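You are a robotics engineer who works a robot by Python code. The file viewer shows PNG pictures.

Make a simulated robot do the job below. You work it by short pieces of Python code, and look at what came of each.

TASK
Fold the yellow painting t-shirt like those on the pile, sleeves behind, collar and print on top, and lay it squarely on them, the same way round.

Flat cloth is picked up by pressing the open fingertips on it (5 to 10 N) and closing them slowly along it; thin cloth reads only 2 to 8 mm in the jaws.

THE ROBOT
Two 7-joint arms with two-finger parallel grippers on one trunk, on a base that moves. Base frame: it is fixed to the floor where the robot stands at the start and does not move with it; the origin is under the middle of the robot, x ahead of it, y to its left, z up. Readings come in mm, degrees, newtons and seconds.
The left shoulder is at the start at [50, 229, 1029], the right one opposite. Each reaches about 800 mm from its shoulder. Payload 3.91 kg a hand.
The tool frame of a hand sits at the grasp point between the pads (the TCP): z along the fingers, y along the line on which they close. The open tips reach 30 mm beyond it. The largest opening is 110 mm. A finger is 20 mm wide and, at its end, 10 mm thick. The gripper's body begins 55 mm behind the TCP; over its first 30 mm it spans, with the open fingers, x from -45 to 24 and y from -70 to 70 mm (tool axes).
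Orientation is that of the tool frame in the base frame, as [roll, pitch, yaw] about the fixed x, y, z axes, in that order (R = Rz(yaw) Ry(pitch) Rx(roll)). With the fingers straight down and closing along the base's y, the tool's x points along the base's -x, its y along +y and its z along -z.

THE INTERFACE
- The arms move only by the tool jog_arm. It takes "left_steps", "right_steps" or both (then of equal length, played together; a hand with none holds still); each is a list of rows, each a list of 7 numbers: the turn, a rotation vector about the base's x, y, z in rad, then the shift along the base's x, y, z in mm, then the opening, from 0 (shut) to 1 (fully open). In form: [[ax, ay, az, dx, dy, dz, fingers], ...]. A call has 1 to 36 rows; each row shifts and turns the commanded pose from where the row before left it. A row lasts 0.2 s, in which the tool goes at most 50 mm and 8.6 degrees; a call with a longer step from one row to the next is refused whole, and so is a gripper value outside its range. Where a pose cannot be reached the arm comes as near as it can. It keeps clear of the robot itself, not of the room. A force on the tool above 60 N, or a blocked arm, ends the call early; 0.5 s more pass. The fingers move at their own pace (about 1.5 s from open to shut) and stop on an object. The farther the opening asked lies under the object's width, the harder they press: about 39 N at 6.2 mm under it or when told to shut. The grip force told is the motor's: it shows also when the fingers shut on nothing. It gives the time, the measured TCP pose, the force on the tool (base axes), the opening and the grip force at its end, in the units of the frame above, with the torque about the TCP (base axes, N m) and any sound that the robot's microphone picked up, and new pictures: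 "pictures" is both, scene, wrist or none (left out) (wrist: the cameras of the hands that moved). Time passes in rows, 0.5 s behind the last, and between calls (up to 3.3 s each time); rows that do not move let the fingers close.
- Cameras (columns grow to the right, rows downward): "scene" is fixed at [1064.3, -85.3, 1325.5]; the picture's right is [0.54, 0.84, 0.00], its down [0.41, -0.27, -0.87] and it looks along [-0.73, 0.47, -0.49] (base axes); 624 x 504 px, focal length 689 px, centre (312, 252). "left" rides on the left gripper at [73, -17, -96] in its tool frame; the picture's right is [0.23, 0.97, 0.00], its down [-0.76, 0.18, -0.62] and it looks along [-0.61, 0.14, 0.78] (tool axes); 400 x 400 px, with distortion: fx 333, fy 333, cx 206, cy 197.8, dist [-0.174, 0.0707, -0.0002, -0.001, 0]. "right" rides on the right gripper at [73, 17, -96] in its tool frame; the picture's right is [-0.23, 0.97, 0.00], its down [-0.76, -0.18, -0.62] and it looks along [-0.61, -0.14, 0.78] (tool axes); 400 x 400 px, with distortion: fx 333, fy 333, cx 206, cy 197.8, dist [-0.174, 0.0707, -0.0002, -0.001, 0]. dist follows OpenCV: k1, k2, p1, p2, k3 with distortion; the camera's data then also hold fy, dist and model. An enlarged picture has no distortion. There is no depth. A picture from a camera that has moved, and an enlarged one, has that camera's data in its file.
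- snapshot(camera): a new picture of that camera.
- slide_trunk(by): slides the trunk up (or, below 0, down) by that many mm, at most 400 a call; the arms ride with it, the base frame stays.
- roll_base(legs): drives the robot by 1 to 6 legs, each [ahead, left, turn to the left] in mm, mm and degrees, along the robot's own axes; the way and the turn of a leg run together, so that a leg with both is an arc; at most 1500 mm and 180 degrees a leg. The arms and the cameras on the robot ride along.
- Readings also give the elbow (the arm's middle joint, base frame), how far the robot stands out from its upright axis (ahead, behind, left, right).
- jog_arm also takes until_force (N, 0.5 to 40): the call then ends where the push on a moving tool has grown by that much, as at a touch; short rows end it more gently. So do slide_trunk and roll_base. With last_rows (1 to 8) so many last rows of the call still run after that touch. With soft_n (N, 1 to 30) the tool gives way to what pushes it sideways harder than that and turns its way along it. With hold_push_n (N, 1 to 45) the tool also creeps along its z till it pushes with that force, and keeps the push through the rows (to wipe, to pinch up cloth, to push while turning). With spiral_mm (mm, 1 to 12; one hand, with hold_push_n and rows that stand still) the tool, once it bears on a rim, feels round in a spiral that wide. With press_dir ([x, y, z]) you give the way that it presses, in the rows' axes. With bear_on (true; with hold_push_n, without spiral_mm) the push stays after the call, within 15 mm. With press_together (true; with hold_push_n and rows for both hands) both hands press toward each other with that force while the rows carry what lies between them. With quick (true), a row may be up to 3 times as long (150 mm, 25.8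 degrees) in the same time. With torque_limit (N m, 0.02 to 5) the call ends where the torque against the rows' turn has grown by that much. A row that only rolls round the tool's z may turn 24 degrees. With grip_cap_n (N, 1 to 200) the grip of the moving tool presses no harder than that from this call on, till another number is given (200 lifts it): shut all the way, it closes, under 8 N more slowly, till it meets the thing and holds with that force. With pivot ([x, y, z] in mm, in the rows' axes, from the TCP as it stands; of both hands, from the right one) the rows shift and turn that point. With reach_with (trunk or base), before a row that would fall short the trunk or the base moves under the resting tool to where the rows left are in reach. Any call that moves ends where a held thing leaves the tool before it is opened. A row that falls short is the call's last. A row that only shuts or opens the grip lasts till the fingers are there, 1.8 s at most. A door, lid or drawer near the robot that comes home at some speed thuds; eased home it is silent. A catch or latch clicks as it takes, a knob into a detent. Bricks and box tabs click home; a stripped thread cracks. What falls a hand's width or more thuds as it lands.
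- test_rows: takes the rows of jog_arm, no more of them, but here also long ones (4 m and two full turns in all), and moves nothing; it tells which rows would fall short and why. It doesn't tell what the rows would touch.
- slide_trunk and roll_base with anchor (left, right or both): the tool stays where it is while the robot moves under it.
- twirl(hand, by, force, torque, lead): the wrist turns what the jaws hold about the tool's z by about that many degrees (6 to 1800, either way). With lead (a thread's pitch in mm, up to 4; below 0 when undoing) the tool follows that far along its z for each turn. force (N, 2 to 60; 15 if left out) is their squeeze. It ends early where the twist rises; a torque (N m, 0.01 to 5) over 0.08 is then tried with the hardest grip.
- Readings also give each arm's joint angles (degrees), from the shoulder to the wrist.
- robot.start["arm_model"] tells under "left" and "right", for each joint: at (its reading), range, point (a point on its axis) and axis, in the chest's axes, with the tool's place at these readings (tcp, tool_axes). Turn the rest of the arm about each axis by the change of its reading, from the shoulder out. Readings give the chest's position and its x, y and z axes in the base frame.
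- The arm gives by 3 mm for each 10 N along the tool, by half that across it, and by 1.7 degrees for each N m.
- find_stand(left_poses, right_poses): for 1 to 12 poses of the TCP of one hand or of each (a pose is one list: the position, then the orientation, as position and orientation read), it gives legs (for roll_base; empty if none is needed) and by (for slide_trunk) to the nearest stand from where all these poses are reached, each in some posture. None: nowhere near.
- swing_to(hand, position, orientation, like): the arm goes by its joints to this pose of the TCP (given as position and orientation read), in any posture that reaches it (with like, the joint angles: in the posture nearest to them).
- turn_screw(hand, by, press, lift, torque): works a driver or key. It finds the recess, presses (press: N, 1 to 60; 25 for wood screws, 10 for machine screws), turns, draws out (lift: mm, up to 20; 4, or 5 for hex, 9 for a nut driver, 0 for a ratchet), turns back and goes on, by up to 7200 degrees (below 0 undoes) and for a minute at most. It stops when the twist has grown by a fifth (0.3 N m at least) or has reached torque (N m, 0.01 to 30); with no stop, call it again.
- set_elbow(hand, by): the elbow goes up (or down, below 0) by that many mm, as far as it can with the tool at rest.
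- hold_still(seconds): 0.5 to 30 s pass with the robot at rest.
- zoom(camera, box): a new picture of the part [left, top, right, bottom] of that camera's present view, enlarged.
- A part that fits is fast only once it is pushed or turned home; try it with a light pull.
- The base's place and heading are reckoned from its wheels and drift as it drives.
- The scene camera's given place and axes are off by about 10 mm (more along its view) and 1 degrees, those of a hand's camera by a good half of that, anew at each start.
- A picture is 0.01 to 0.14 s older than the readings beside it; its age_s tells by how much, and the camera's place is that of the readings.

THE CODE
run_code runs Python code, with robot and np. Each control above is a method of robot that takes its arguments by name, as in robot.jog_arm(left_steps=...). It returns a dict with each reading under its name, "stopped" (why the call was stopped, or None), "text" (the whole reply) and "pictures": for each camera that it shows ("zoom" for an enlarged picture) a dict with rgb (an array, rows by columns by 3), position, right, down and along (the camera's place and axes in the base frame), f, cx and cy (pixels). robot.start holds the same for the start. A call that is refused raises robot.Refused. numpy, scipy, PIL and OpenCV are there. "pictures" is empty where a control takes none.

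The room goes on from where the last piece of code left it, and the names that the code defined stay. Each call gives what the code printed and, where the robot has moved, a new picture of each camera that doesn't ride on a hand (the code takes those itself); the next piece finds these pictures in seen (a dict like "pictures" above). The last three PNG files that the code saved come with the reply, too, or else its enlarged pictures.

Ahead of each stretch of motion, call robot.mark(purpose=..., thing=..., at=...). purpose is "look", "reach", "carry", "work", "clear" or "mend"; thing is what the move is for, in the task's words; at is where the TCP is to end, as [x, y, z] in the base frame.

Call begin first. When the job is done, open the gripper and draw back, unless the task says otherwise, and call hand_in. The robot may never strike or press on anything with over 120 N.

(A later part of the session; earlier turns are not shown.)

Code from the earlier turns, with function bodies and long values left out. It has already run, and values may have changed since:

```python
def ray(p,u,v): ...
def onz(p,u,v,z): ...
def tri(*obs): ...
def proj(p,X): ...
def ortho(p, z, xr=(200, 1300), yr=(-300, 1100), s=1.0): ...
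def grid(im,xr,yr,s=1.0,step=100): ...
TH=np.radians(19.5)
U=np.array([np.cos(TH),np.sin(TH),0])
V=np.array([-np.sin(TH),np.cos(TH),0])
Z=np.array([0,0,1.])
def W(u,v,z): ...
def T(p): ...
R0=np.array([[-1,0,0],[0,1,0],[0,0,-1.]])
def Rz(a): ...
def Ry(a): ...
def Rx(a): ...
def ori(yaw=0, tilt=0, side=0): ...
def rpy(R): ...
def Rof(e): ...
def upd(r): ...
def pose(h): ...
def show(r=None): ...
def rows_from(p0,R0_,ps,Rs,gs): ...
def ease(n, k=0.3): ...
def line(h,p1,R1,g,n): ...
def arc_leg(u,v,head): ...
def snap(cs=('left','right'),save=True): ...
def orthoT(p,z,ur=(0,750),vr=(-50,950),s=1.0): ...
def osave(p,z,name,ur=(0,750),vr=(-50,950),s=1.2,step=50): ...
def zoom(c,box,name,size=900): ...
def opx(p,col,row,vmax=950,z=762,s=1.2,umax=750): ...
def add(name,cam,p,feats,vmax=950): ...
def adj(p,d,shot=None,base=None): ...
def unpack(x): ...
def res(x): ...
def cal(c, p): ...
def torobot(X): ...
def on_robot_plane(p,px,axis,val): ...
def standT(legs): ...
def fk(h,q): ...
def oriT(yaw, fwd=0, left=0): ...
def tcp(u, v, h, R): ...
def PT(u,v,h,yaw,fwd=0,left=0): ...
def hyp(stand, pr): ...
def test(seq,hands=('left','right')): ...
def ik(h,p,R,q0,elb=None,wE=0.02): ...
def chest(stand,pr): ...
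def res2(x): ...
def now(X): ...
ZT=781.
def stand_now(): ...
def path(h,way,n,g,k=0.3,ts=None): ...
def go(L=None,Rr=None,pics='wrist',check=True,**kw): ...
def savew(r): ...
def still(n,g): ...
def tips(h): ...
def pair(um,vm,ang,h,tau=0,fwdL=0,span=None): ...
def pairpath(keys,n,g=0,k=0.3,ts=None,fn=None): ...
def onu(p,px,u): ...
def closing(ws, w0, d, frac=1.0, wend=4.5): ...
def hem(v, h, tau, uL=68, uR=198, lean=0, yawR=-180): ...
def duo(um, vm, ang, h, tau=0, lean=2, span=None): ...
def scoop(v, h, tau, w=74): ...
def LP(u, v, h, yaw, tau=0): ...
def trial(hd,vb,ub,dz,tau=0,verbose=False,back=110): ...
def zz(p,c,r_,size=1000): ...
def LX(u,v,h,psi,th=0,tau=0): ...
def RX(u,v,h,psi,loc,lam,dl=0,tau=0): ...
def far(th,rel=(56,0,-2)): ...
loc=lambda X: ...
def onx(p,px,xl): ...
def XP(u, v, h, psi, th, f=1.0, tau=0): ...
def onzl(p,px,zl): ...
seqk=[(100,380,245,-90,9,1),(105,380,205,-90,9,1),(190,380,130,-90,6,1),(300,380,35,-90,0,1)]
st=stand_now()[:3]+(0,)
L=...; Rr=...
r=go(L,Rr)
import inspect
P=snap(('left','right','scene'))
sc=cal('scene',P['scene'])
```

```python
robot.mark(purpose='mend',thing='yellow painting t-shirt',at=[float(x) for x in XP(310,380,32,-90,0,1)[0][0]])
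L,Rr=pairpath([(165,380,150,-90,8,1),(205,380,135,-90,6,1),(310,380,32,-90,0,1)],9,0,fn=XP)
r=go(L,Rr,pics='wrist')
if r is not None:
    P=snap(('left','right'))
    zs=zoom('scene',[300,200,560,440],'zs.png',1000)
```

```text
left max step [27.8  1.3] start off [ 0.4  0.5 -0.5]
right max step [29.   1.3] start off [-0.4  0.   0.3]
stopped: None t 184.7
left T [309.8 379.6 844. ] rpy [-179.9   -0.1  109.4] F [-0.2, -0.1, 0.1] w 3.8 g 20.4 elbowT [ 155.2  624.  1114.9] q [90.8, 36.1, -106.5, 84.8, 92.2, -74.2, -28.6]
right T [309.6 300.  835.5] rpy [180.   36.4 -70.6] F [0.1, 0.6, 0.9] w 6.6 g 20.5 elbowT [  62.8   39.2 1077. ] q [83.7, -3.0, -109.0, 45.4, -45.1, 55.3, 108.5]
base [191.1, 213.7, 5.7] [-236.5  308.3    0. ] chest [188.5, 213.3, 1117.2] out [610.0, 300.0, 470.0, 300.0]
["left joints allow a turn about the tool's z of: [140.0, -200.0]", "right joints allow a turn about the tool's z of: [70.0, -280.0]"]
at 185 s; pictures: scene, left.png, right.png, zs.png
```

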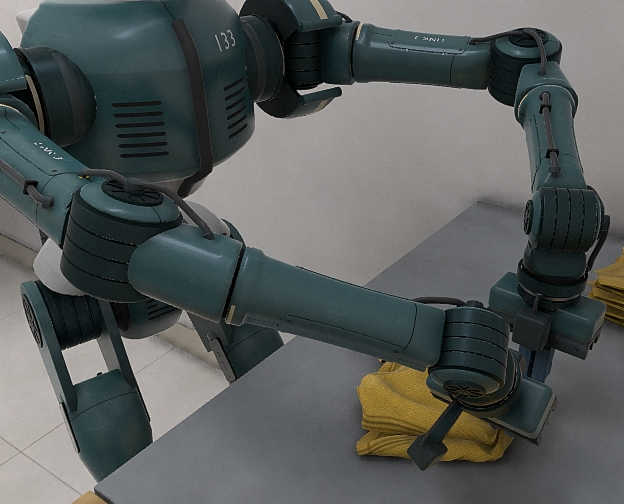

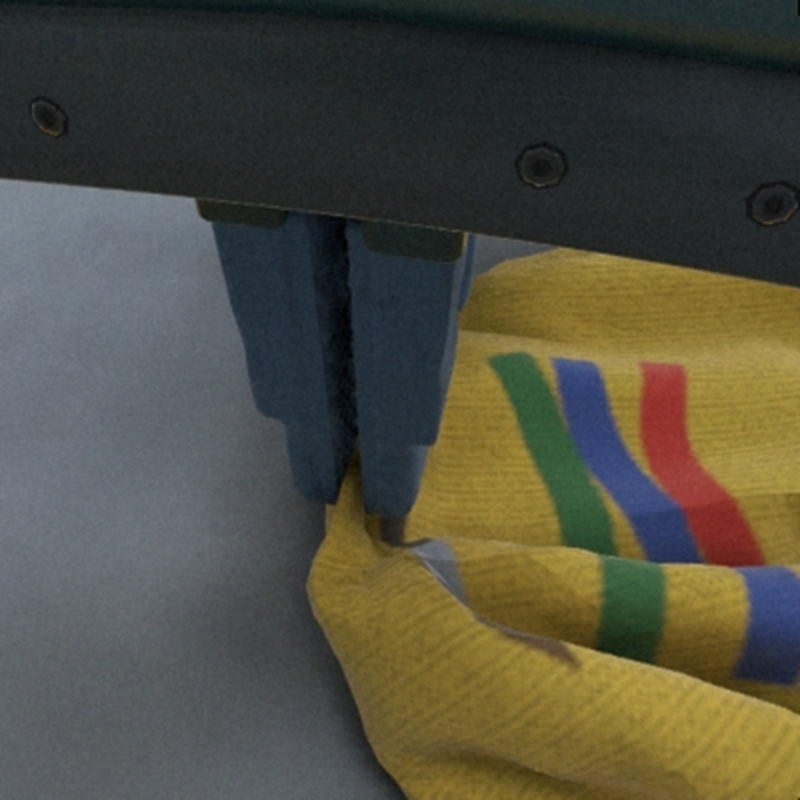

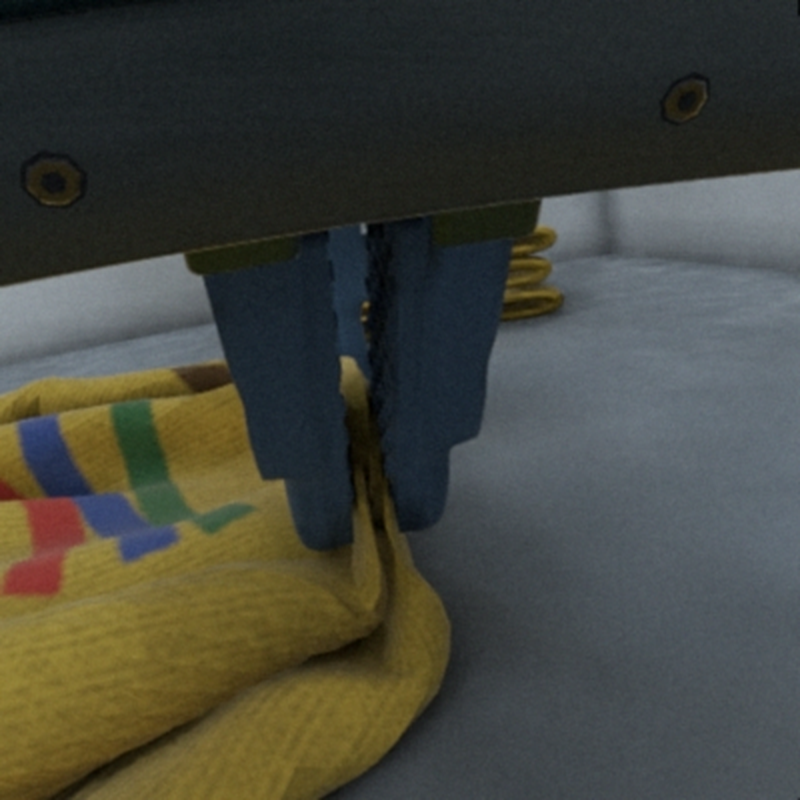

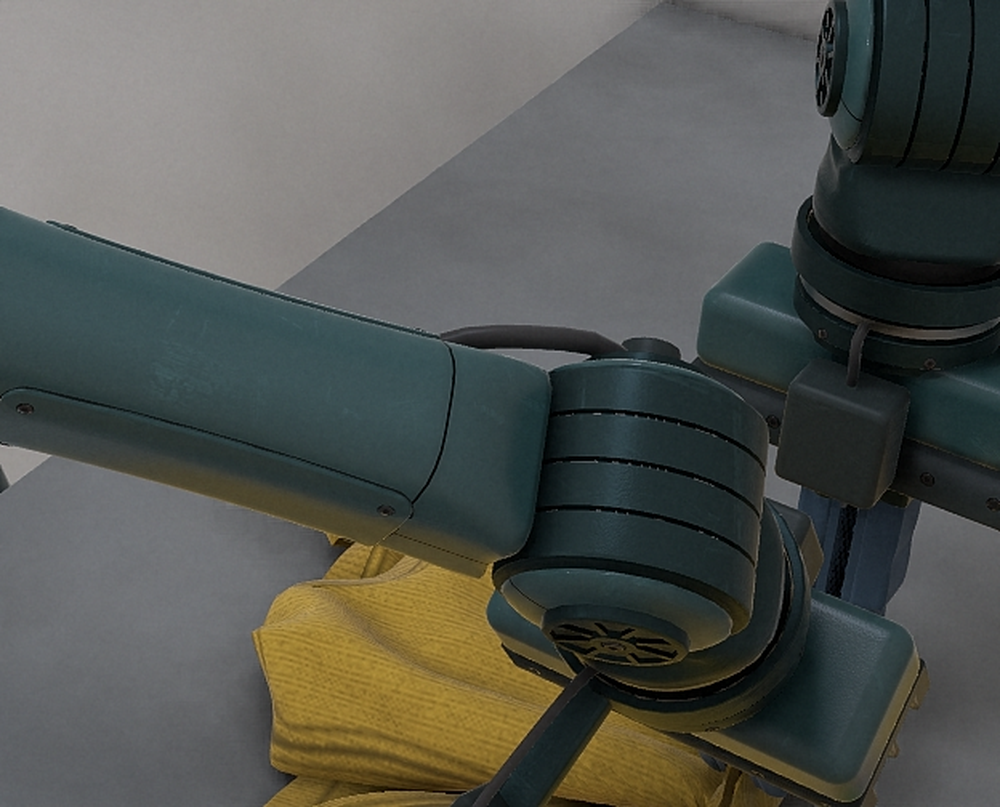

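```python
pl=PT(190,470,210,-90); 
Rr_=Rz(np.degrees(TH)-270)@R0; pr=(tcp(190,215,210,Rr_),Rr_)
robot.mark(purpose='clear',thing='yellow painting t-shirt',at=[float(x) for x in pl[0]])
p0,Ra=pose('left');p1,Rb=pose('right')
gl=[0.2,0.2]+list(np.linspace(0.2,0.4,10))
L=still(2,0.2)+path('left',[(p0+[0,0,60],Ra),pl],10,(0.2,0.4))
Rr=still(2,0.2)+path('right',[(p1-Rb[:,2]*50+[0,0,20],Rb),pr],10,(0.2,0.4))
r=go(L,Rr,pics='wrist')
if r is not None:
    P=snap(('left','right'))
    zs=zoom('scene',[330,280,550,490],'zs.png',1000)
```

```text
stopped: None t 188.4
left T [ 189.4  470.5 1020.6] rpy [-179.8   -0.2  109.6] F [0.0, 0.2, 0.0] w 44.4 g 0.0 elbowT [  69.   743.4 1178.8] q [113.3, 61.9, -99.0, 118.8, 105.3, -95.2, -19.9]
right T [ 190.4  215.  1021.2] rpy [179.9  -0.1 -70.4] F [0.2, 0.3, 0.4] w 43.8 g 0.1 elbowT [   2.9   -6.3 1289.9] q [125.5, 7.4, -118.0, 88.4, -52.2, 72.7, 142.7]
base [191.1, 213.7, 5.7] [-236.5  308.3    0. ] chest [188.4, 213.5, 1117.5] out [500.0, 300.0, 560.0, 320.0]
["left joints allow a turn about the tool's z of: [150.0, -190.0]", "right joints allow a turn about the tool's z of: [50.0, -320.0]"]
at 188 s; pictures: scene, left.png, right.png, zs.png
```

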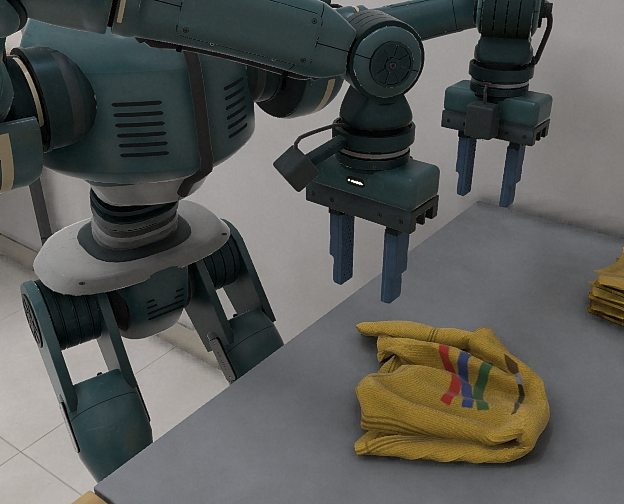

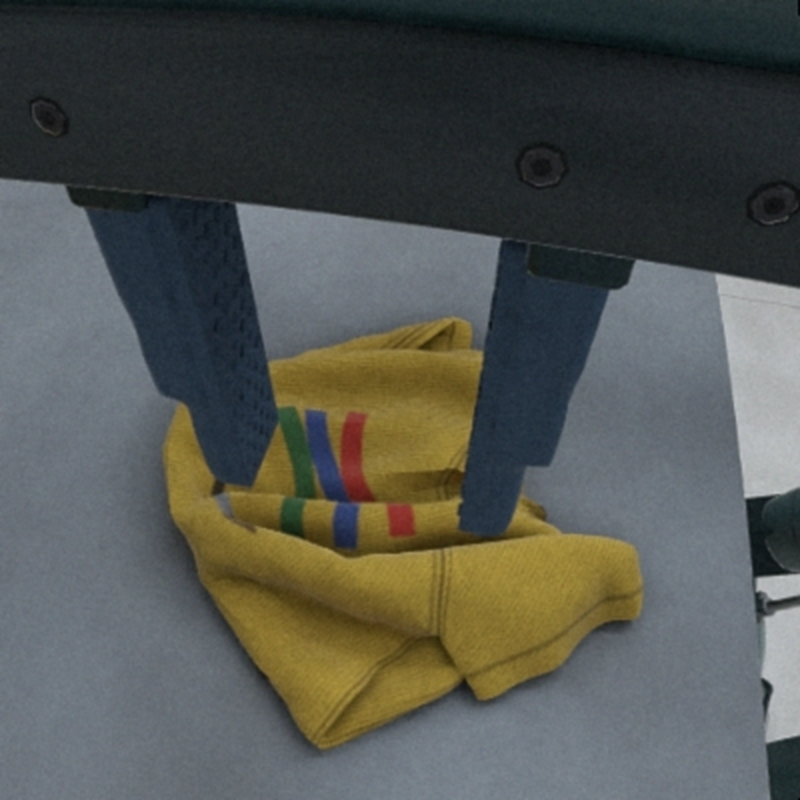

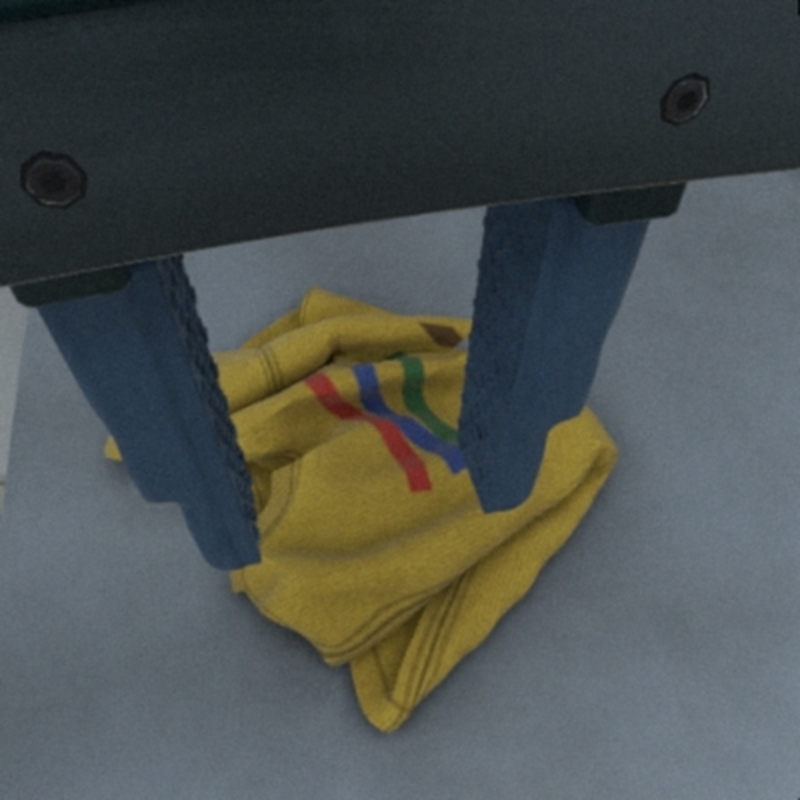

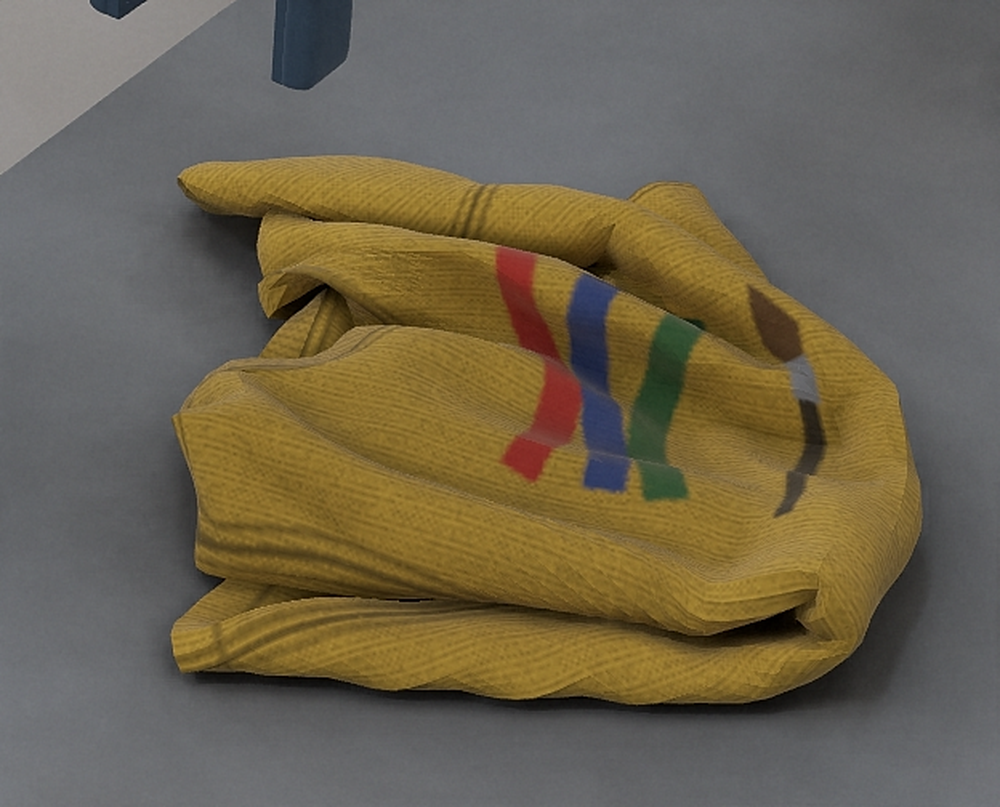

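```python
zr=zoom('right',[80,25,360,305],'zr.png',1000)
zl=zoom('left',[60,10,340,290],'zl.png',1000)
zs=zoom('scene',[330,280,560,490],'zs0.png',1000)
osave(cal('scene',zs),ZT+15,'os.png',(0,400),(180,580),2.4,50)
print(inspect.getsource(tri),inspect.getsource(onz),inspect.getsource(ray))
```

```text
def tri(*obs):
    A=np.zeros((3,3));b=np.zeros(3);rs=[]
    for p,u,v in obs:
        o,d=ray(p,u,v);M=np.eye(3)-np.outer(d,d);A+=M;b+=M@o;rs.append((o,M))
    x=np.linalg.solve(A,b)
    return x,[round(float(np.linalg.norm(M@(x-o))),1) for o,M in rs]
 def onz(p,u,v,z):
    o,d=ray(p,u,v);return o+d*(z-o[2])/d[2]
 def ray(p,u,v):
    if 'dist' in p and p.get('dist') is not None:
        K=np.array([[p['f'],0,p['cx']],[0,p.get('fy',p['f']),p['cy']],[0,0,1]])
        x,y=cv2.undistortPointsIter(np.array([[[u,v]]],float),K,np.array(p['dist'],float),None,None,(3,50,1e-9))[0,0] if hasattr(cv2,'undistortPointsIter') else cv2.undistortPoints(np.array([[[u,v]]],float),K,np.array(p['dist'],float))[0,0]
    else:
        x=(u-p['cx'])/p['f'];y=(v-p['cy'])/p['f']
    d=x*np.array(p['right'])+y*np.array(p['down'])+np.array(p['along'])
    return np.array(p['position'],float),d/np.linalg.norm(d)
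at 188 s; pictures: zl.png, zs0.png, os.png
```

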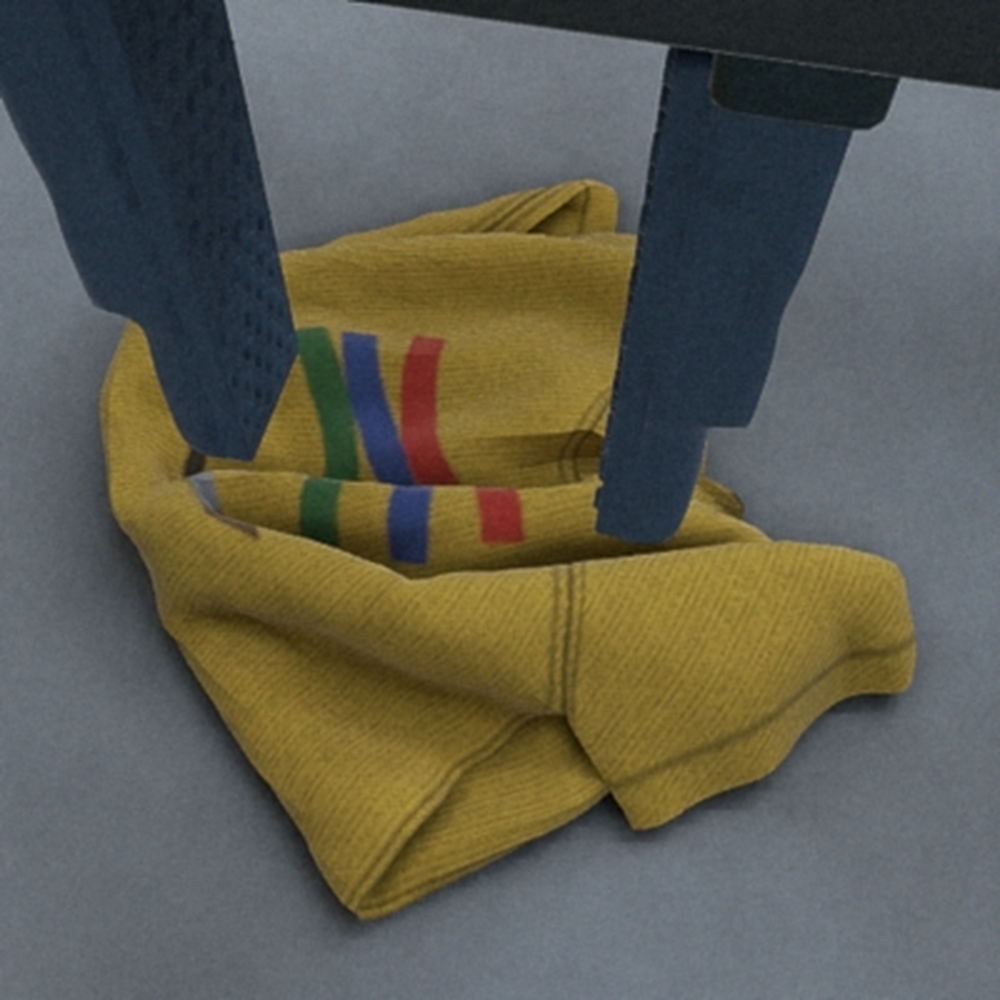

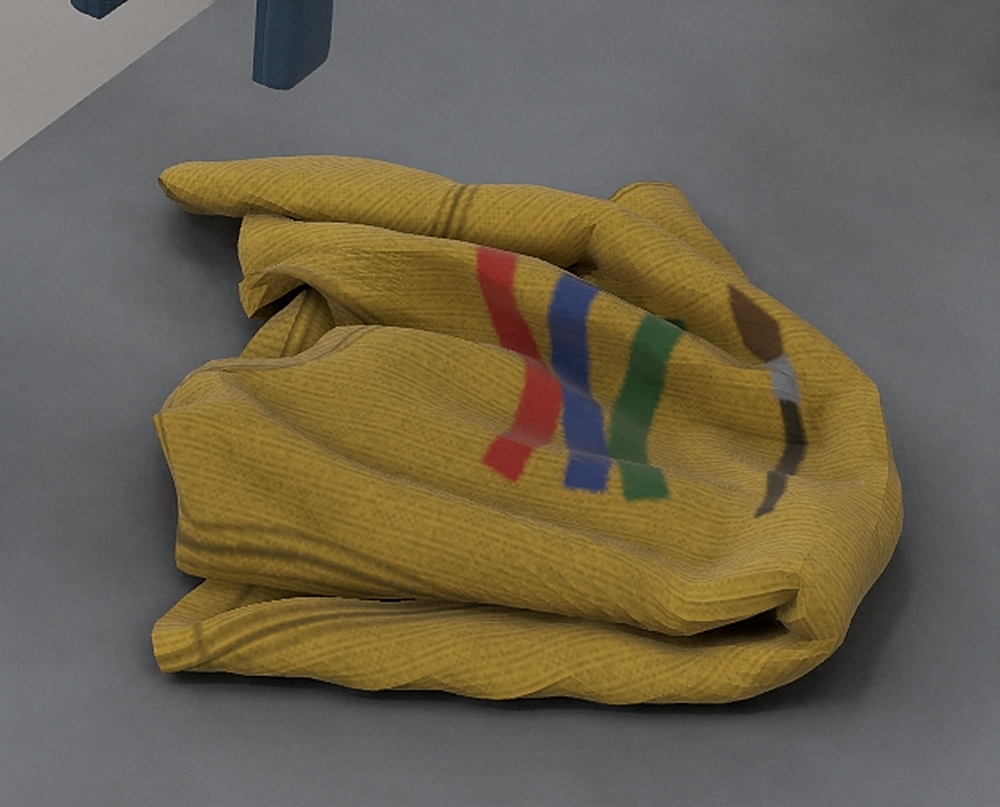

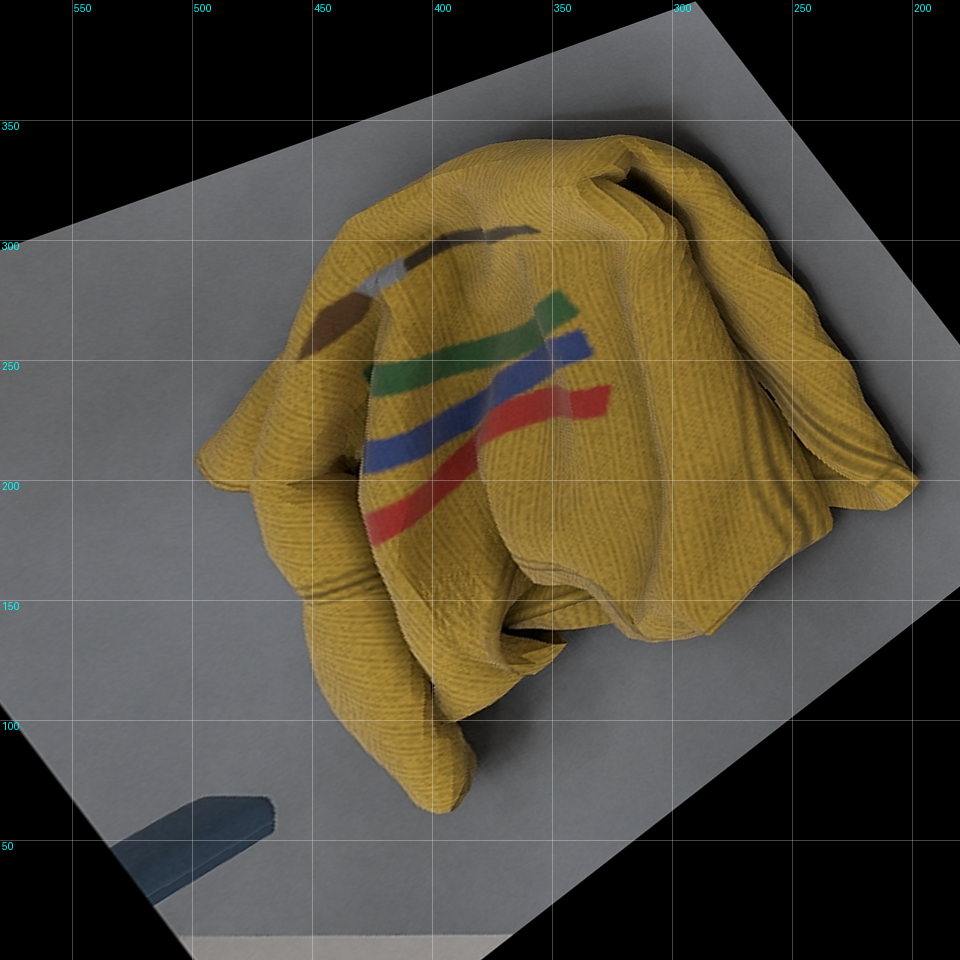

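View zr.png

```text
The path zr.png is not an absolute path, it should start with `/`. Maybe you meant /zr.png?
```

```python
import os;print(os.getcwd())
zr=zoom('right',[80,25,360,305],'zr.png',1000)
cs,cl,cr=cal('scene',zs),cal('left',zl),cal('right',zr)
k=zs['rgb'].shape[1]/1000
def tt(*o):
    x,e=tri(*o);return np.round(T(x)-[0,0,ZT],1),e
print('hemL',tt((cs,665*k,184*k),(cl,*zz(zl,362,915))))
print('hemR',tt((cs,155*k,632*k),(cl,*zz(zl,588,182))))
print('cuffL',tt((cs,160*k,180*k),(cl,*zz(zl,912,680))))
osave(cr,ZT+10,'or.png',(0,400),(180,580),2.4,50)
osave(cl,ZT+10,'ol.png',(0,400),(180,580),2.4,50)
```

```text
/workdir/runs/start0
hemL (array([206.4, 501. ,  12.6]), [0.8, 0.8])
hemR (array([190.6, 212.9,  10.2]), [3.5, 3.5])
cuffL (array([ 60.2, 400.5,   6.9]), [2.6, 2.6])
at 188 s; pictures: zr.png, or.png, ol.png
```

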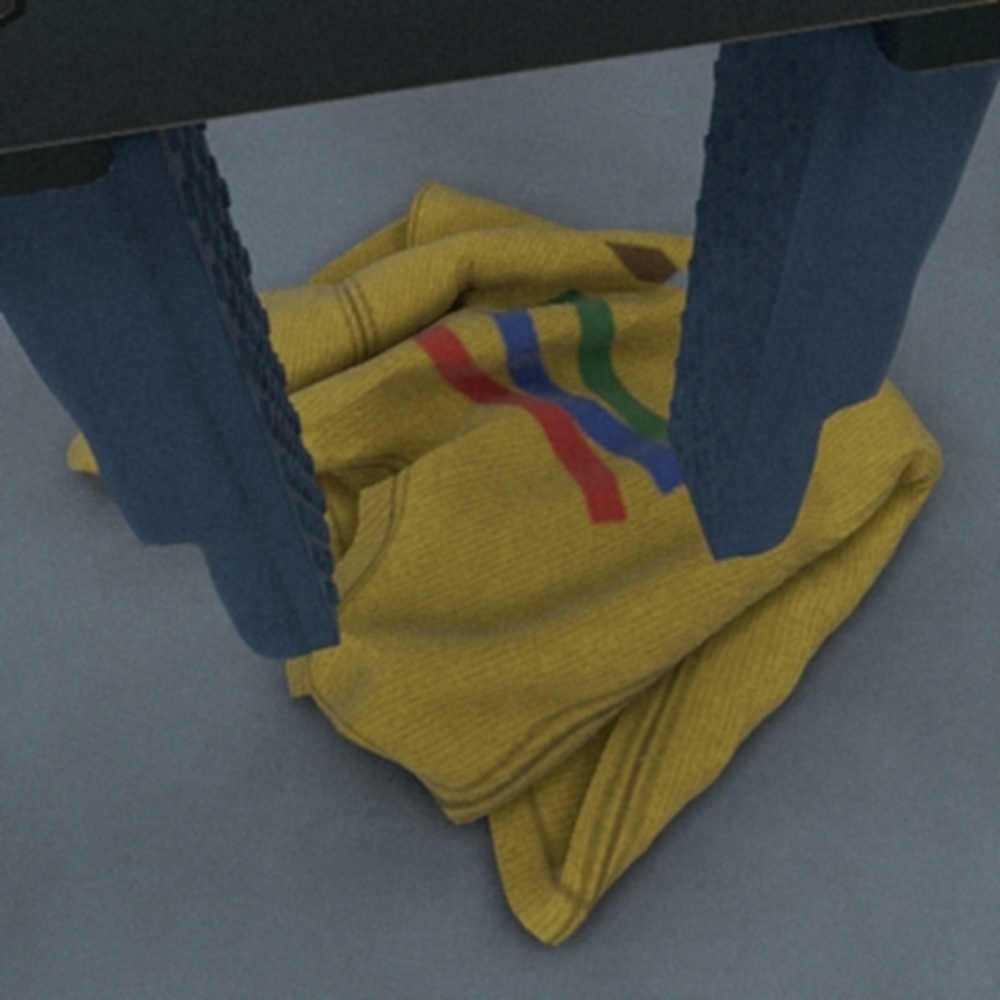

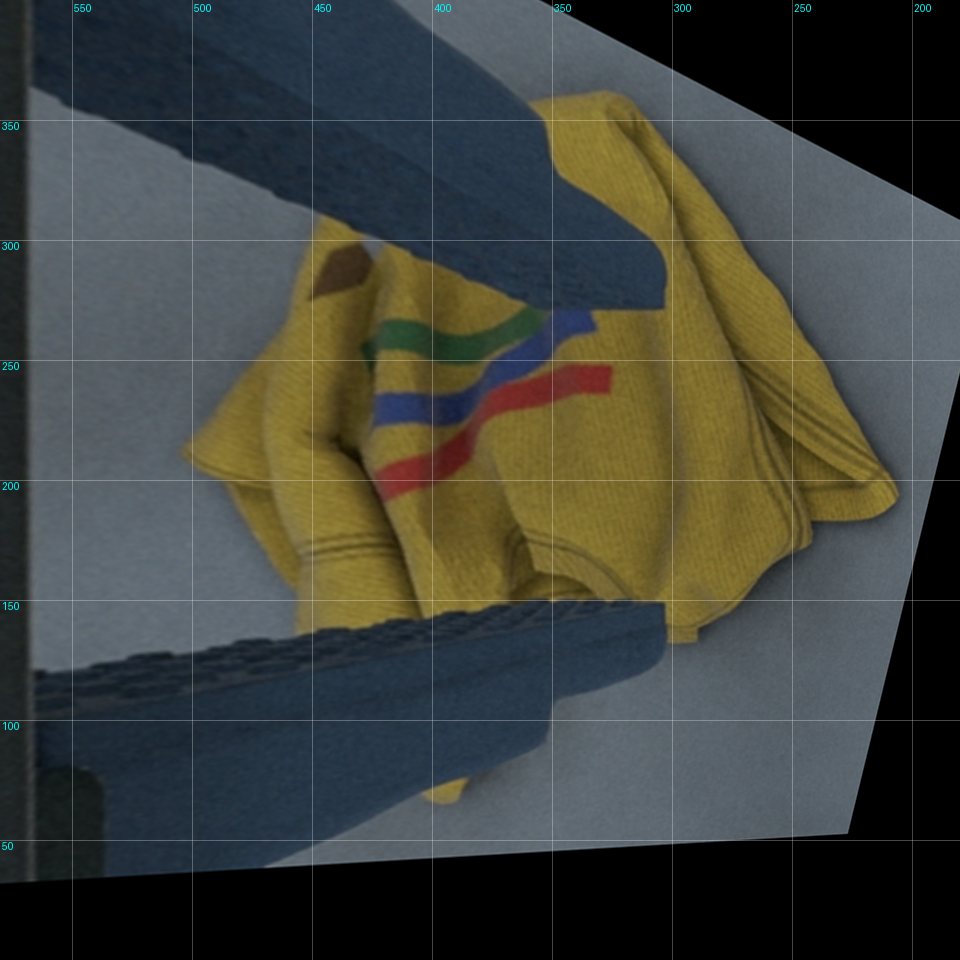

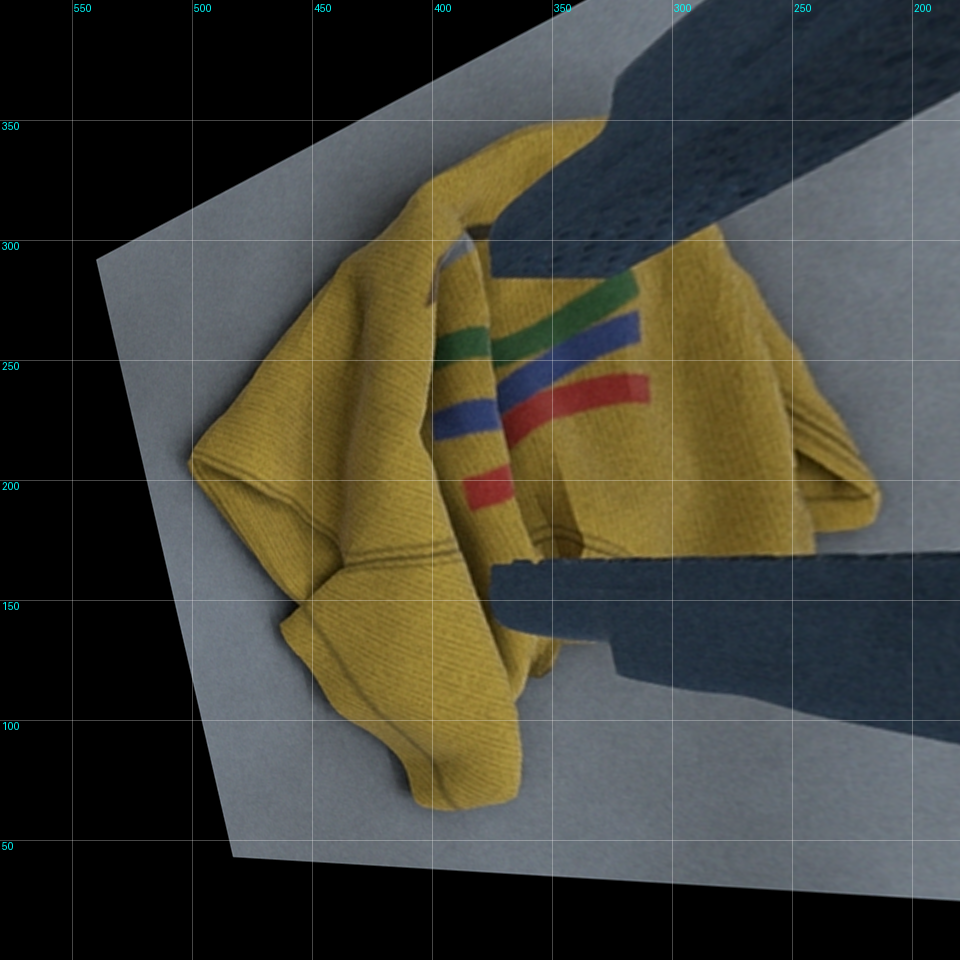

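```python
def HP(um,vm,ang,h,tau=0,span=305,ya=None,lean=0):
    # hem pair: left hand on the left; travel direction ang; tau>0 fingers point along the travel
    ya=ang if ya is None else ya
    c,s=np.cos(np.radians(ang)),np.sin(np.radians(ang));out=[]
    for sg,yw in((1,-90),(-1,-270)):
        R=Rz(np.degrees(TH)+ya)@Ry(-tau)@Rx(-sg*lean)@Rz(yw)@R0
        out.append((tcp(um-sg*s*span/2,vm+sg*c*span/2,h,R),R))
    return out
a=HP(205,352,0,0,30,262,None,10)
for p,R in a: print(T(p),[round(float(R[:,2]@x),2) for x in (U,V,Z)])
st=stand_now();s0=(st[0],st[1],st[2],0)
print(st)
print(test([(s0,*HP(205,352,0,0,0,262))]))
for dz in (0,100,200):
  for tau in (0,30,60):
    s=(st[0],st[1],st[2],dz)
    print(dz,tau,test([(s,*HP(170,360,-5,250,tau/2)),(s,*HP(120,370,-15,480,tau))])[:300])
```

```text
[190.2 488.2 806.6] [0.49, -0.17, -0.85]
[190.2 215.8 806.6] [0.49, 0.17, -0.85]
(np.float64(-236.53994984715163), np.float64(308.3448590885001), -13.8, 88.29999999999995)
every row is in reach
0 0 every row is in reach
0 30 every row is in reach
0 60 right hand would fall short: row 2 (row 2: joint 1, 7 at its end (1 is at the shoulder); short by 189.0 mm and 26.0 degrees; the last pose is in reach with the trunk moved by -150.0 mm; with reach_with the robot looks for a place from which the rows are in reach)
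100 0 every row is in reach
100 30 every row is in reach
100 60 left hand would fall short: row 1, 2 (row 1: joint 4 at its end (1 is at the shoulder); short by 10.0 mm and 4.0 degrees; the last pose is in reach with the trunk moved by -50.0 mm; with reach_with the robot looks for a place from which the rows are in reach)
right hand would fall short: row 2 (row 
200 0 every row is in reach
200 30 right hand would fall short: row 2 (row 2: joint 6, 7 at its end (1 is at the shoulder); short by 166.0 mm and 13.0 degrees; another posture of the arm reaches the last pose; with reach_with the robot looks for a place from which the rows are in reach)
200 60 left hand would fall short: row 2 (row 2: joint 4 at its end (1 is at the shoulder); short by 214.0 mm and 30.0 degrees; the last pose is in reach with the trunk moved by -150.0 mm; with reach_with the robot looks for a place from which the rows are in reach)
right hand would fall short: row 2 (row
at 188 s; pictures: scene
```

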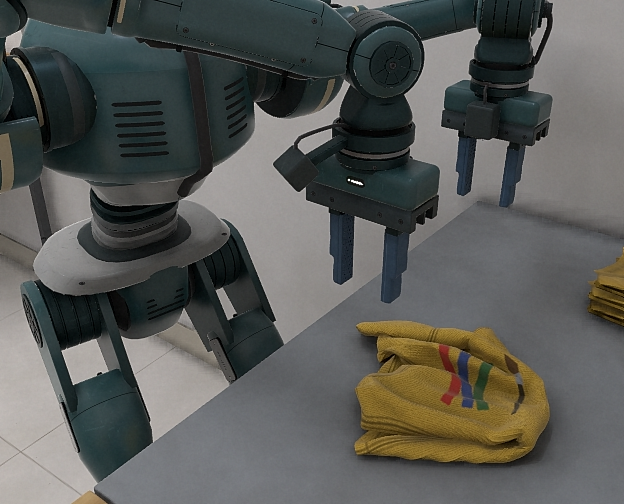

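```python
pl=PT(208,483,14,-90); pr=(tcp(203,222,14,Rr_),Rr_)
robot.mark(purpose='mend',thing='hem corners of the yellow painting t-shirt',at=[float(x) for x in pl[0]])
L=path('left',[pl],8,(0.4,56/110));Rr=path('right',[pr],8,(0.4,52/110))
r=go(L,Rr,pics='wrist')
P=snap(('left','right'))
```

```text
stopped: None t 190.5
left T [208.6 482.5 824.5] rpy [-179.9    0.   109.4] F [0.0, 0.0, 0.0] w 54.6 g 0.0 elbowT [  85.   737.  1117.2] q [92.4, 60.6, -112.9, 114.4, 82.3, -70.7, -22.1]
right T [202.7 222.3 824.6] rpy [-180.     0.2  -70.9] F [-0.1, 0.2, 0.5] w 52.8 g 0.1 elbowT [  55.4   24.7 1187.1] q [105.5, -0.7, -130.6, 84.0, -65.5, 53.1, 147.9]
base [191.1, 213.7, 5.7] [-236.5  308.3    0. ] chest [188.5, 213.5, 1117.3] out [510.0, 300.0, 560.0, 300.0]
["left joints allow a turn about the tool's z of: [150.0, -190.0]", "right joints allow a turn about the tool's z of: [30.0, -320.0]"]
at 191 s; pictures: scene, left.png, right.png
```

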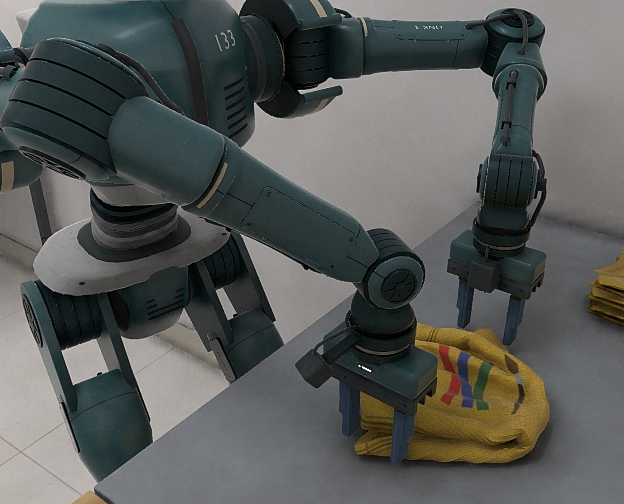

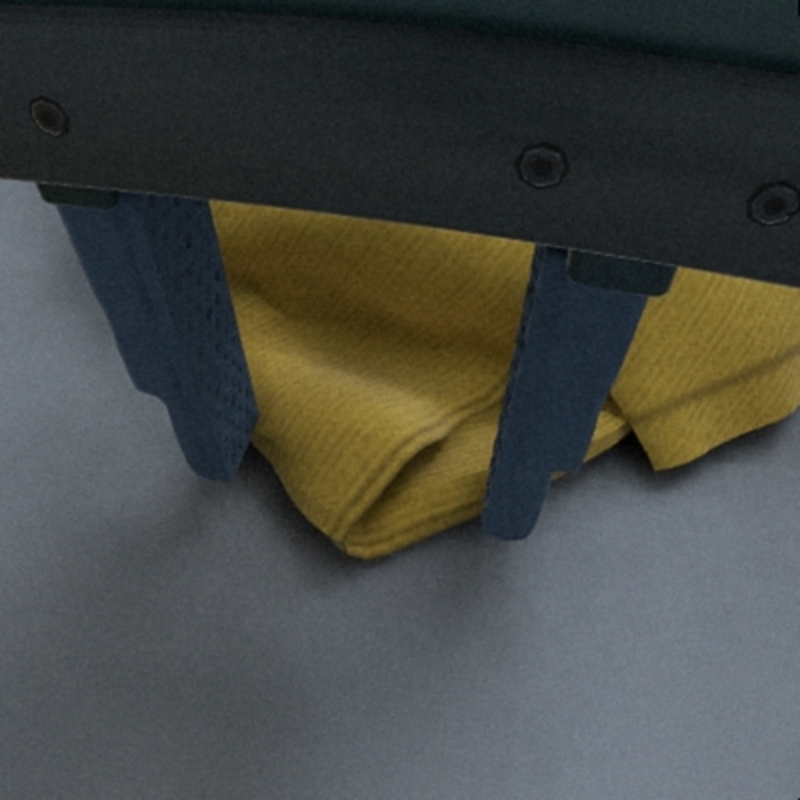

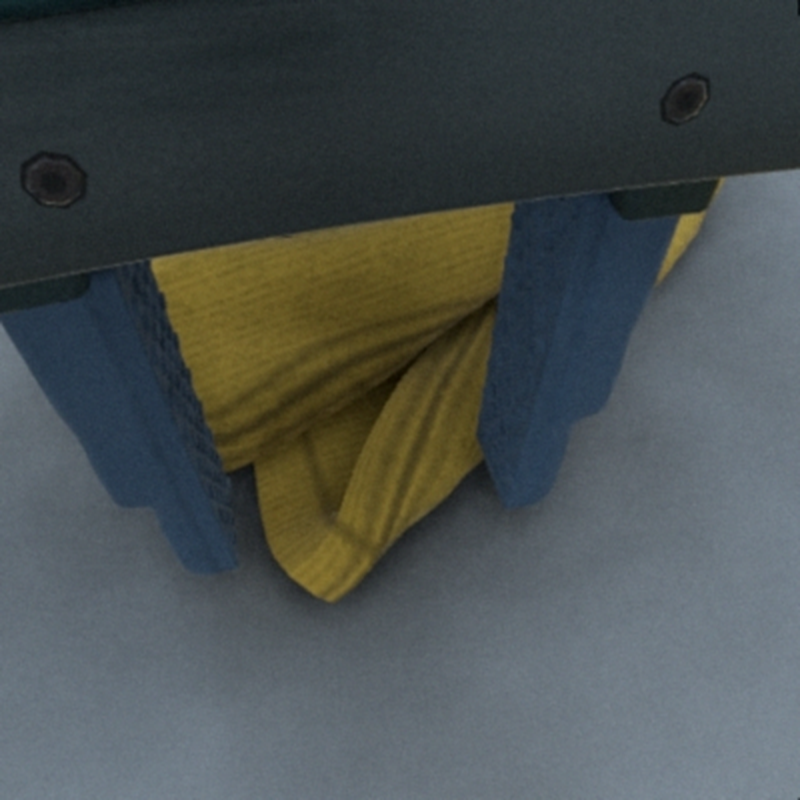

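```python
robot.mark(purpose='mend',thing='hem corners of the yellow painting t-shirt',at=[float(x) for x in PT(208,479,1,-90)[0]])
def step(d,g): return [0,0,0]+[float(x) for x in d]+[float(g)]
L=[step(-2*V-5*Z,55/110),step(-2*V-4*Z,55/110)]+still(3,55/110)
Rr=[step(0.5*V-5*Z,52/110),step(0.5*V-4*Z,52/110)]+still(3,52/110)
ws=[46,39,32,26,20,15,10,5,0,0,0]
L+=still(len(ws),np.array(ws)/110);Rr+=still(len(ws),np.array(ws)/110)
r=go(L,Rr,pics='wrist',hold_push_n=5,press_dir=[0,0,-1],grip_cap_n=30)
P=snap(('left','right'));print(tips('left'),tips('right'))
```

```text
stopped: None t 196.7
left T [208.5 478.6 811.6] rpy [179.9   0.2 109.7] F [0.3, -0.2, 5.0] w 4.5 g 38.8 elbowT [  88.4  732.4 1110.1] q [90.3, 59.6, -112.8, 113.4, 80.7, -69.1, -21.1]
right T [203.1 223.7 812.4] rpy [-179.8   -0.1  -70.9] F [0.1, 1.1, 3.9] w 4.2 g 33.8 elbowT [  58.1   29.3 1179.1] q [104.0, -1.7, -131.4, 82.8, -66.3, 52.3, 148.2]
base [191.1, 213.7, 5.7] [-236.5  308.3    0. ] chest [188.0, 213.3, 1117.3] out [510.0, 300.0, 560.0, 300.0]
["left joints allow a turn about the tool's z of: [150.0, -190.0]", "right joints allow a turn about the tool's z of: [30.0, -320.0]"]
[208.6 478.5   0.6] [203.2 223.7   1.4]
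at 197 s; pictures: scene, left.png, right.png
```

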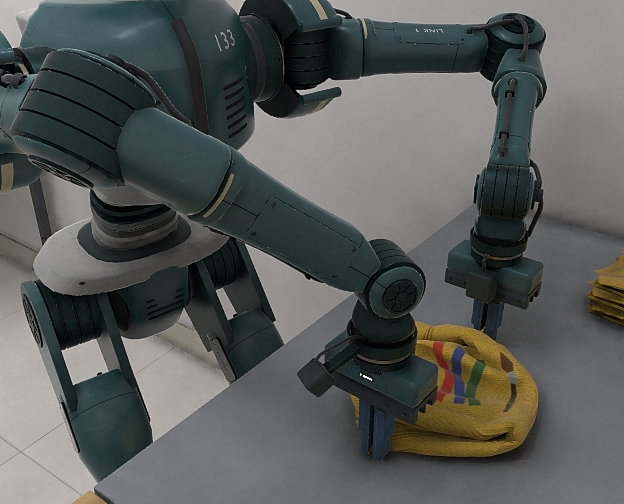

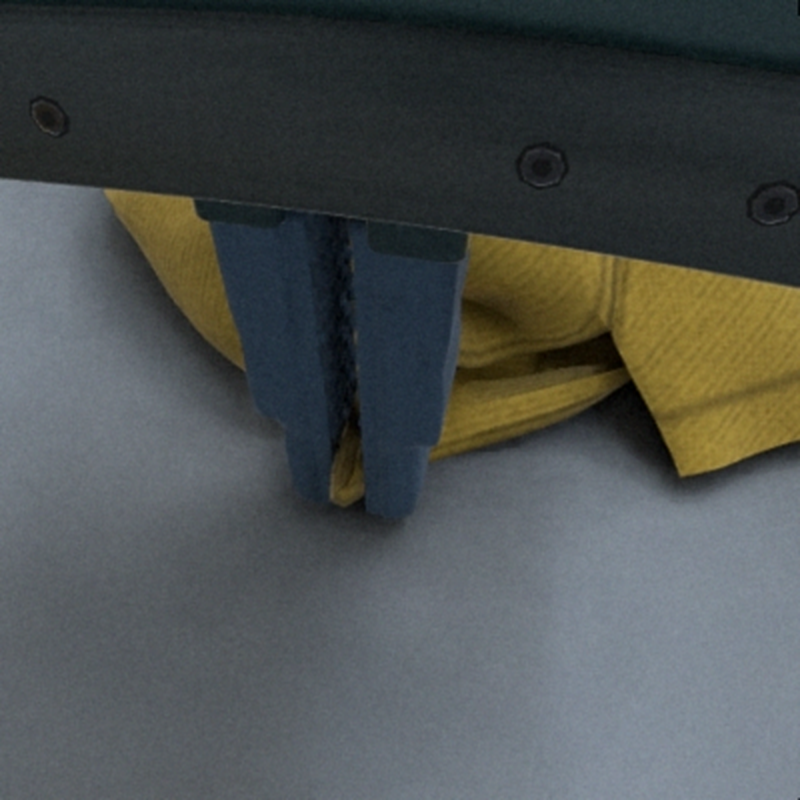

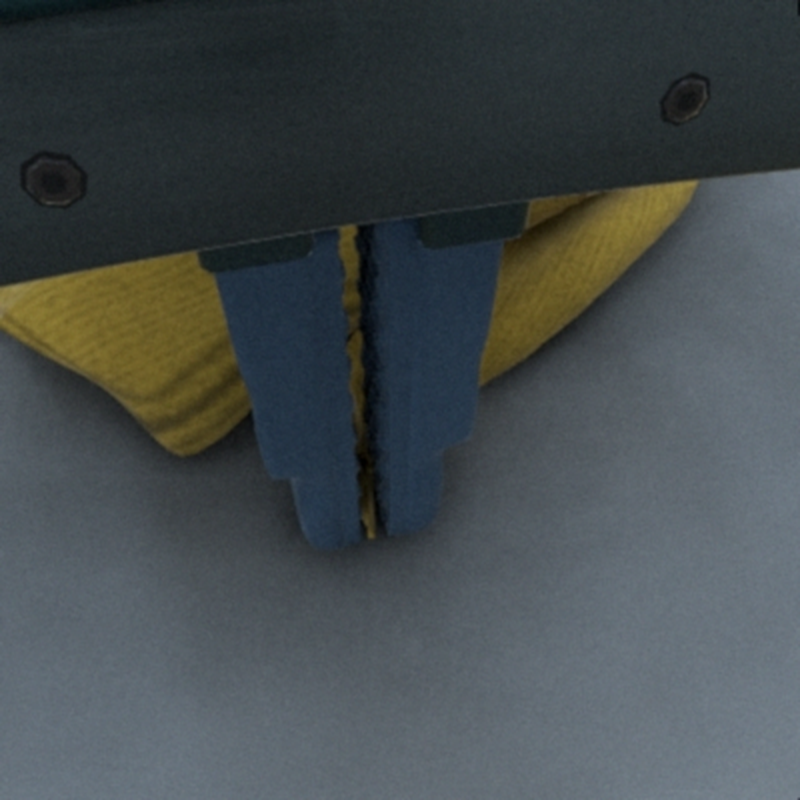

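```python
robot.mark(purpose='mend',thing='yellow painting t-shirt',at=[float(x) for x in HP(140,360,-8,270,5,298)[0][0]])
L,Rr=pairpath([(206,351,-1,1,0,255),(175,353,-3,60,0,280),(150,356,-5,150,0,293),(140,360,-8,270,5,298)],10,0,fn=HP)
r=go(L,Rr,pics='wrist')
P=snap(('left','right','scene'))
```

```text
left max step [35.9  2. ] start off [ 0.2  0.3 -0.4]
right max step [36.5  2. ] start off [-0.7 -0.   0.4]
stopped: None t 199.2
left T [ 157.7  508.1 1078.5] rpy [175.3  -0.3 101.4] F [0.3, -0.2, -0.4] w 4.5 g 38.6 elbowT [  29.3  774.7 1181.9] q [121.8, 70.4, -93.8, 124.9, 109.8, -103.0, -28.7]
right T [ 116.1  212.5 1079.2] rpy [-175.2    0.   -78.3] F [-0.4, 0.7, -0.2] w 4.2 g 33.3 elbowT [ -56.4  -30.8 1343. ] q [139.2, 14.5, -114.6, 105.8, -49.5, 71.1, 159.4]
base [191.1, 213.7, 5.7] [-236.5  308.3    0. ] chest [188.4, 213.3, 1118.1] out [420.0, 300.0, 580.0, 350.0]
["left joints allow a turn about the tool's z of: [140.0, -200.0]", "right joints allow a turn about the tool's z of: [50.0, -340.0]"]
at 200 s; pictures: scene, left.png, right.png, scene.png
```

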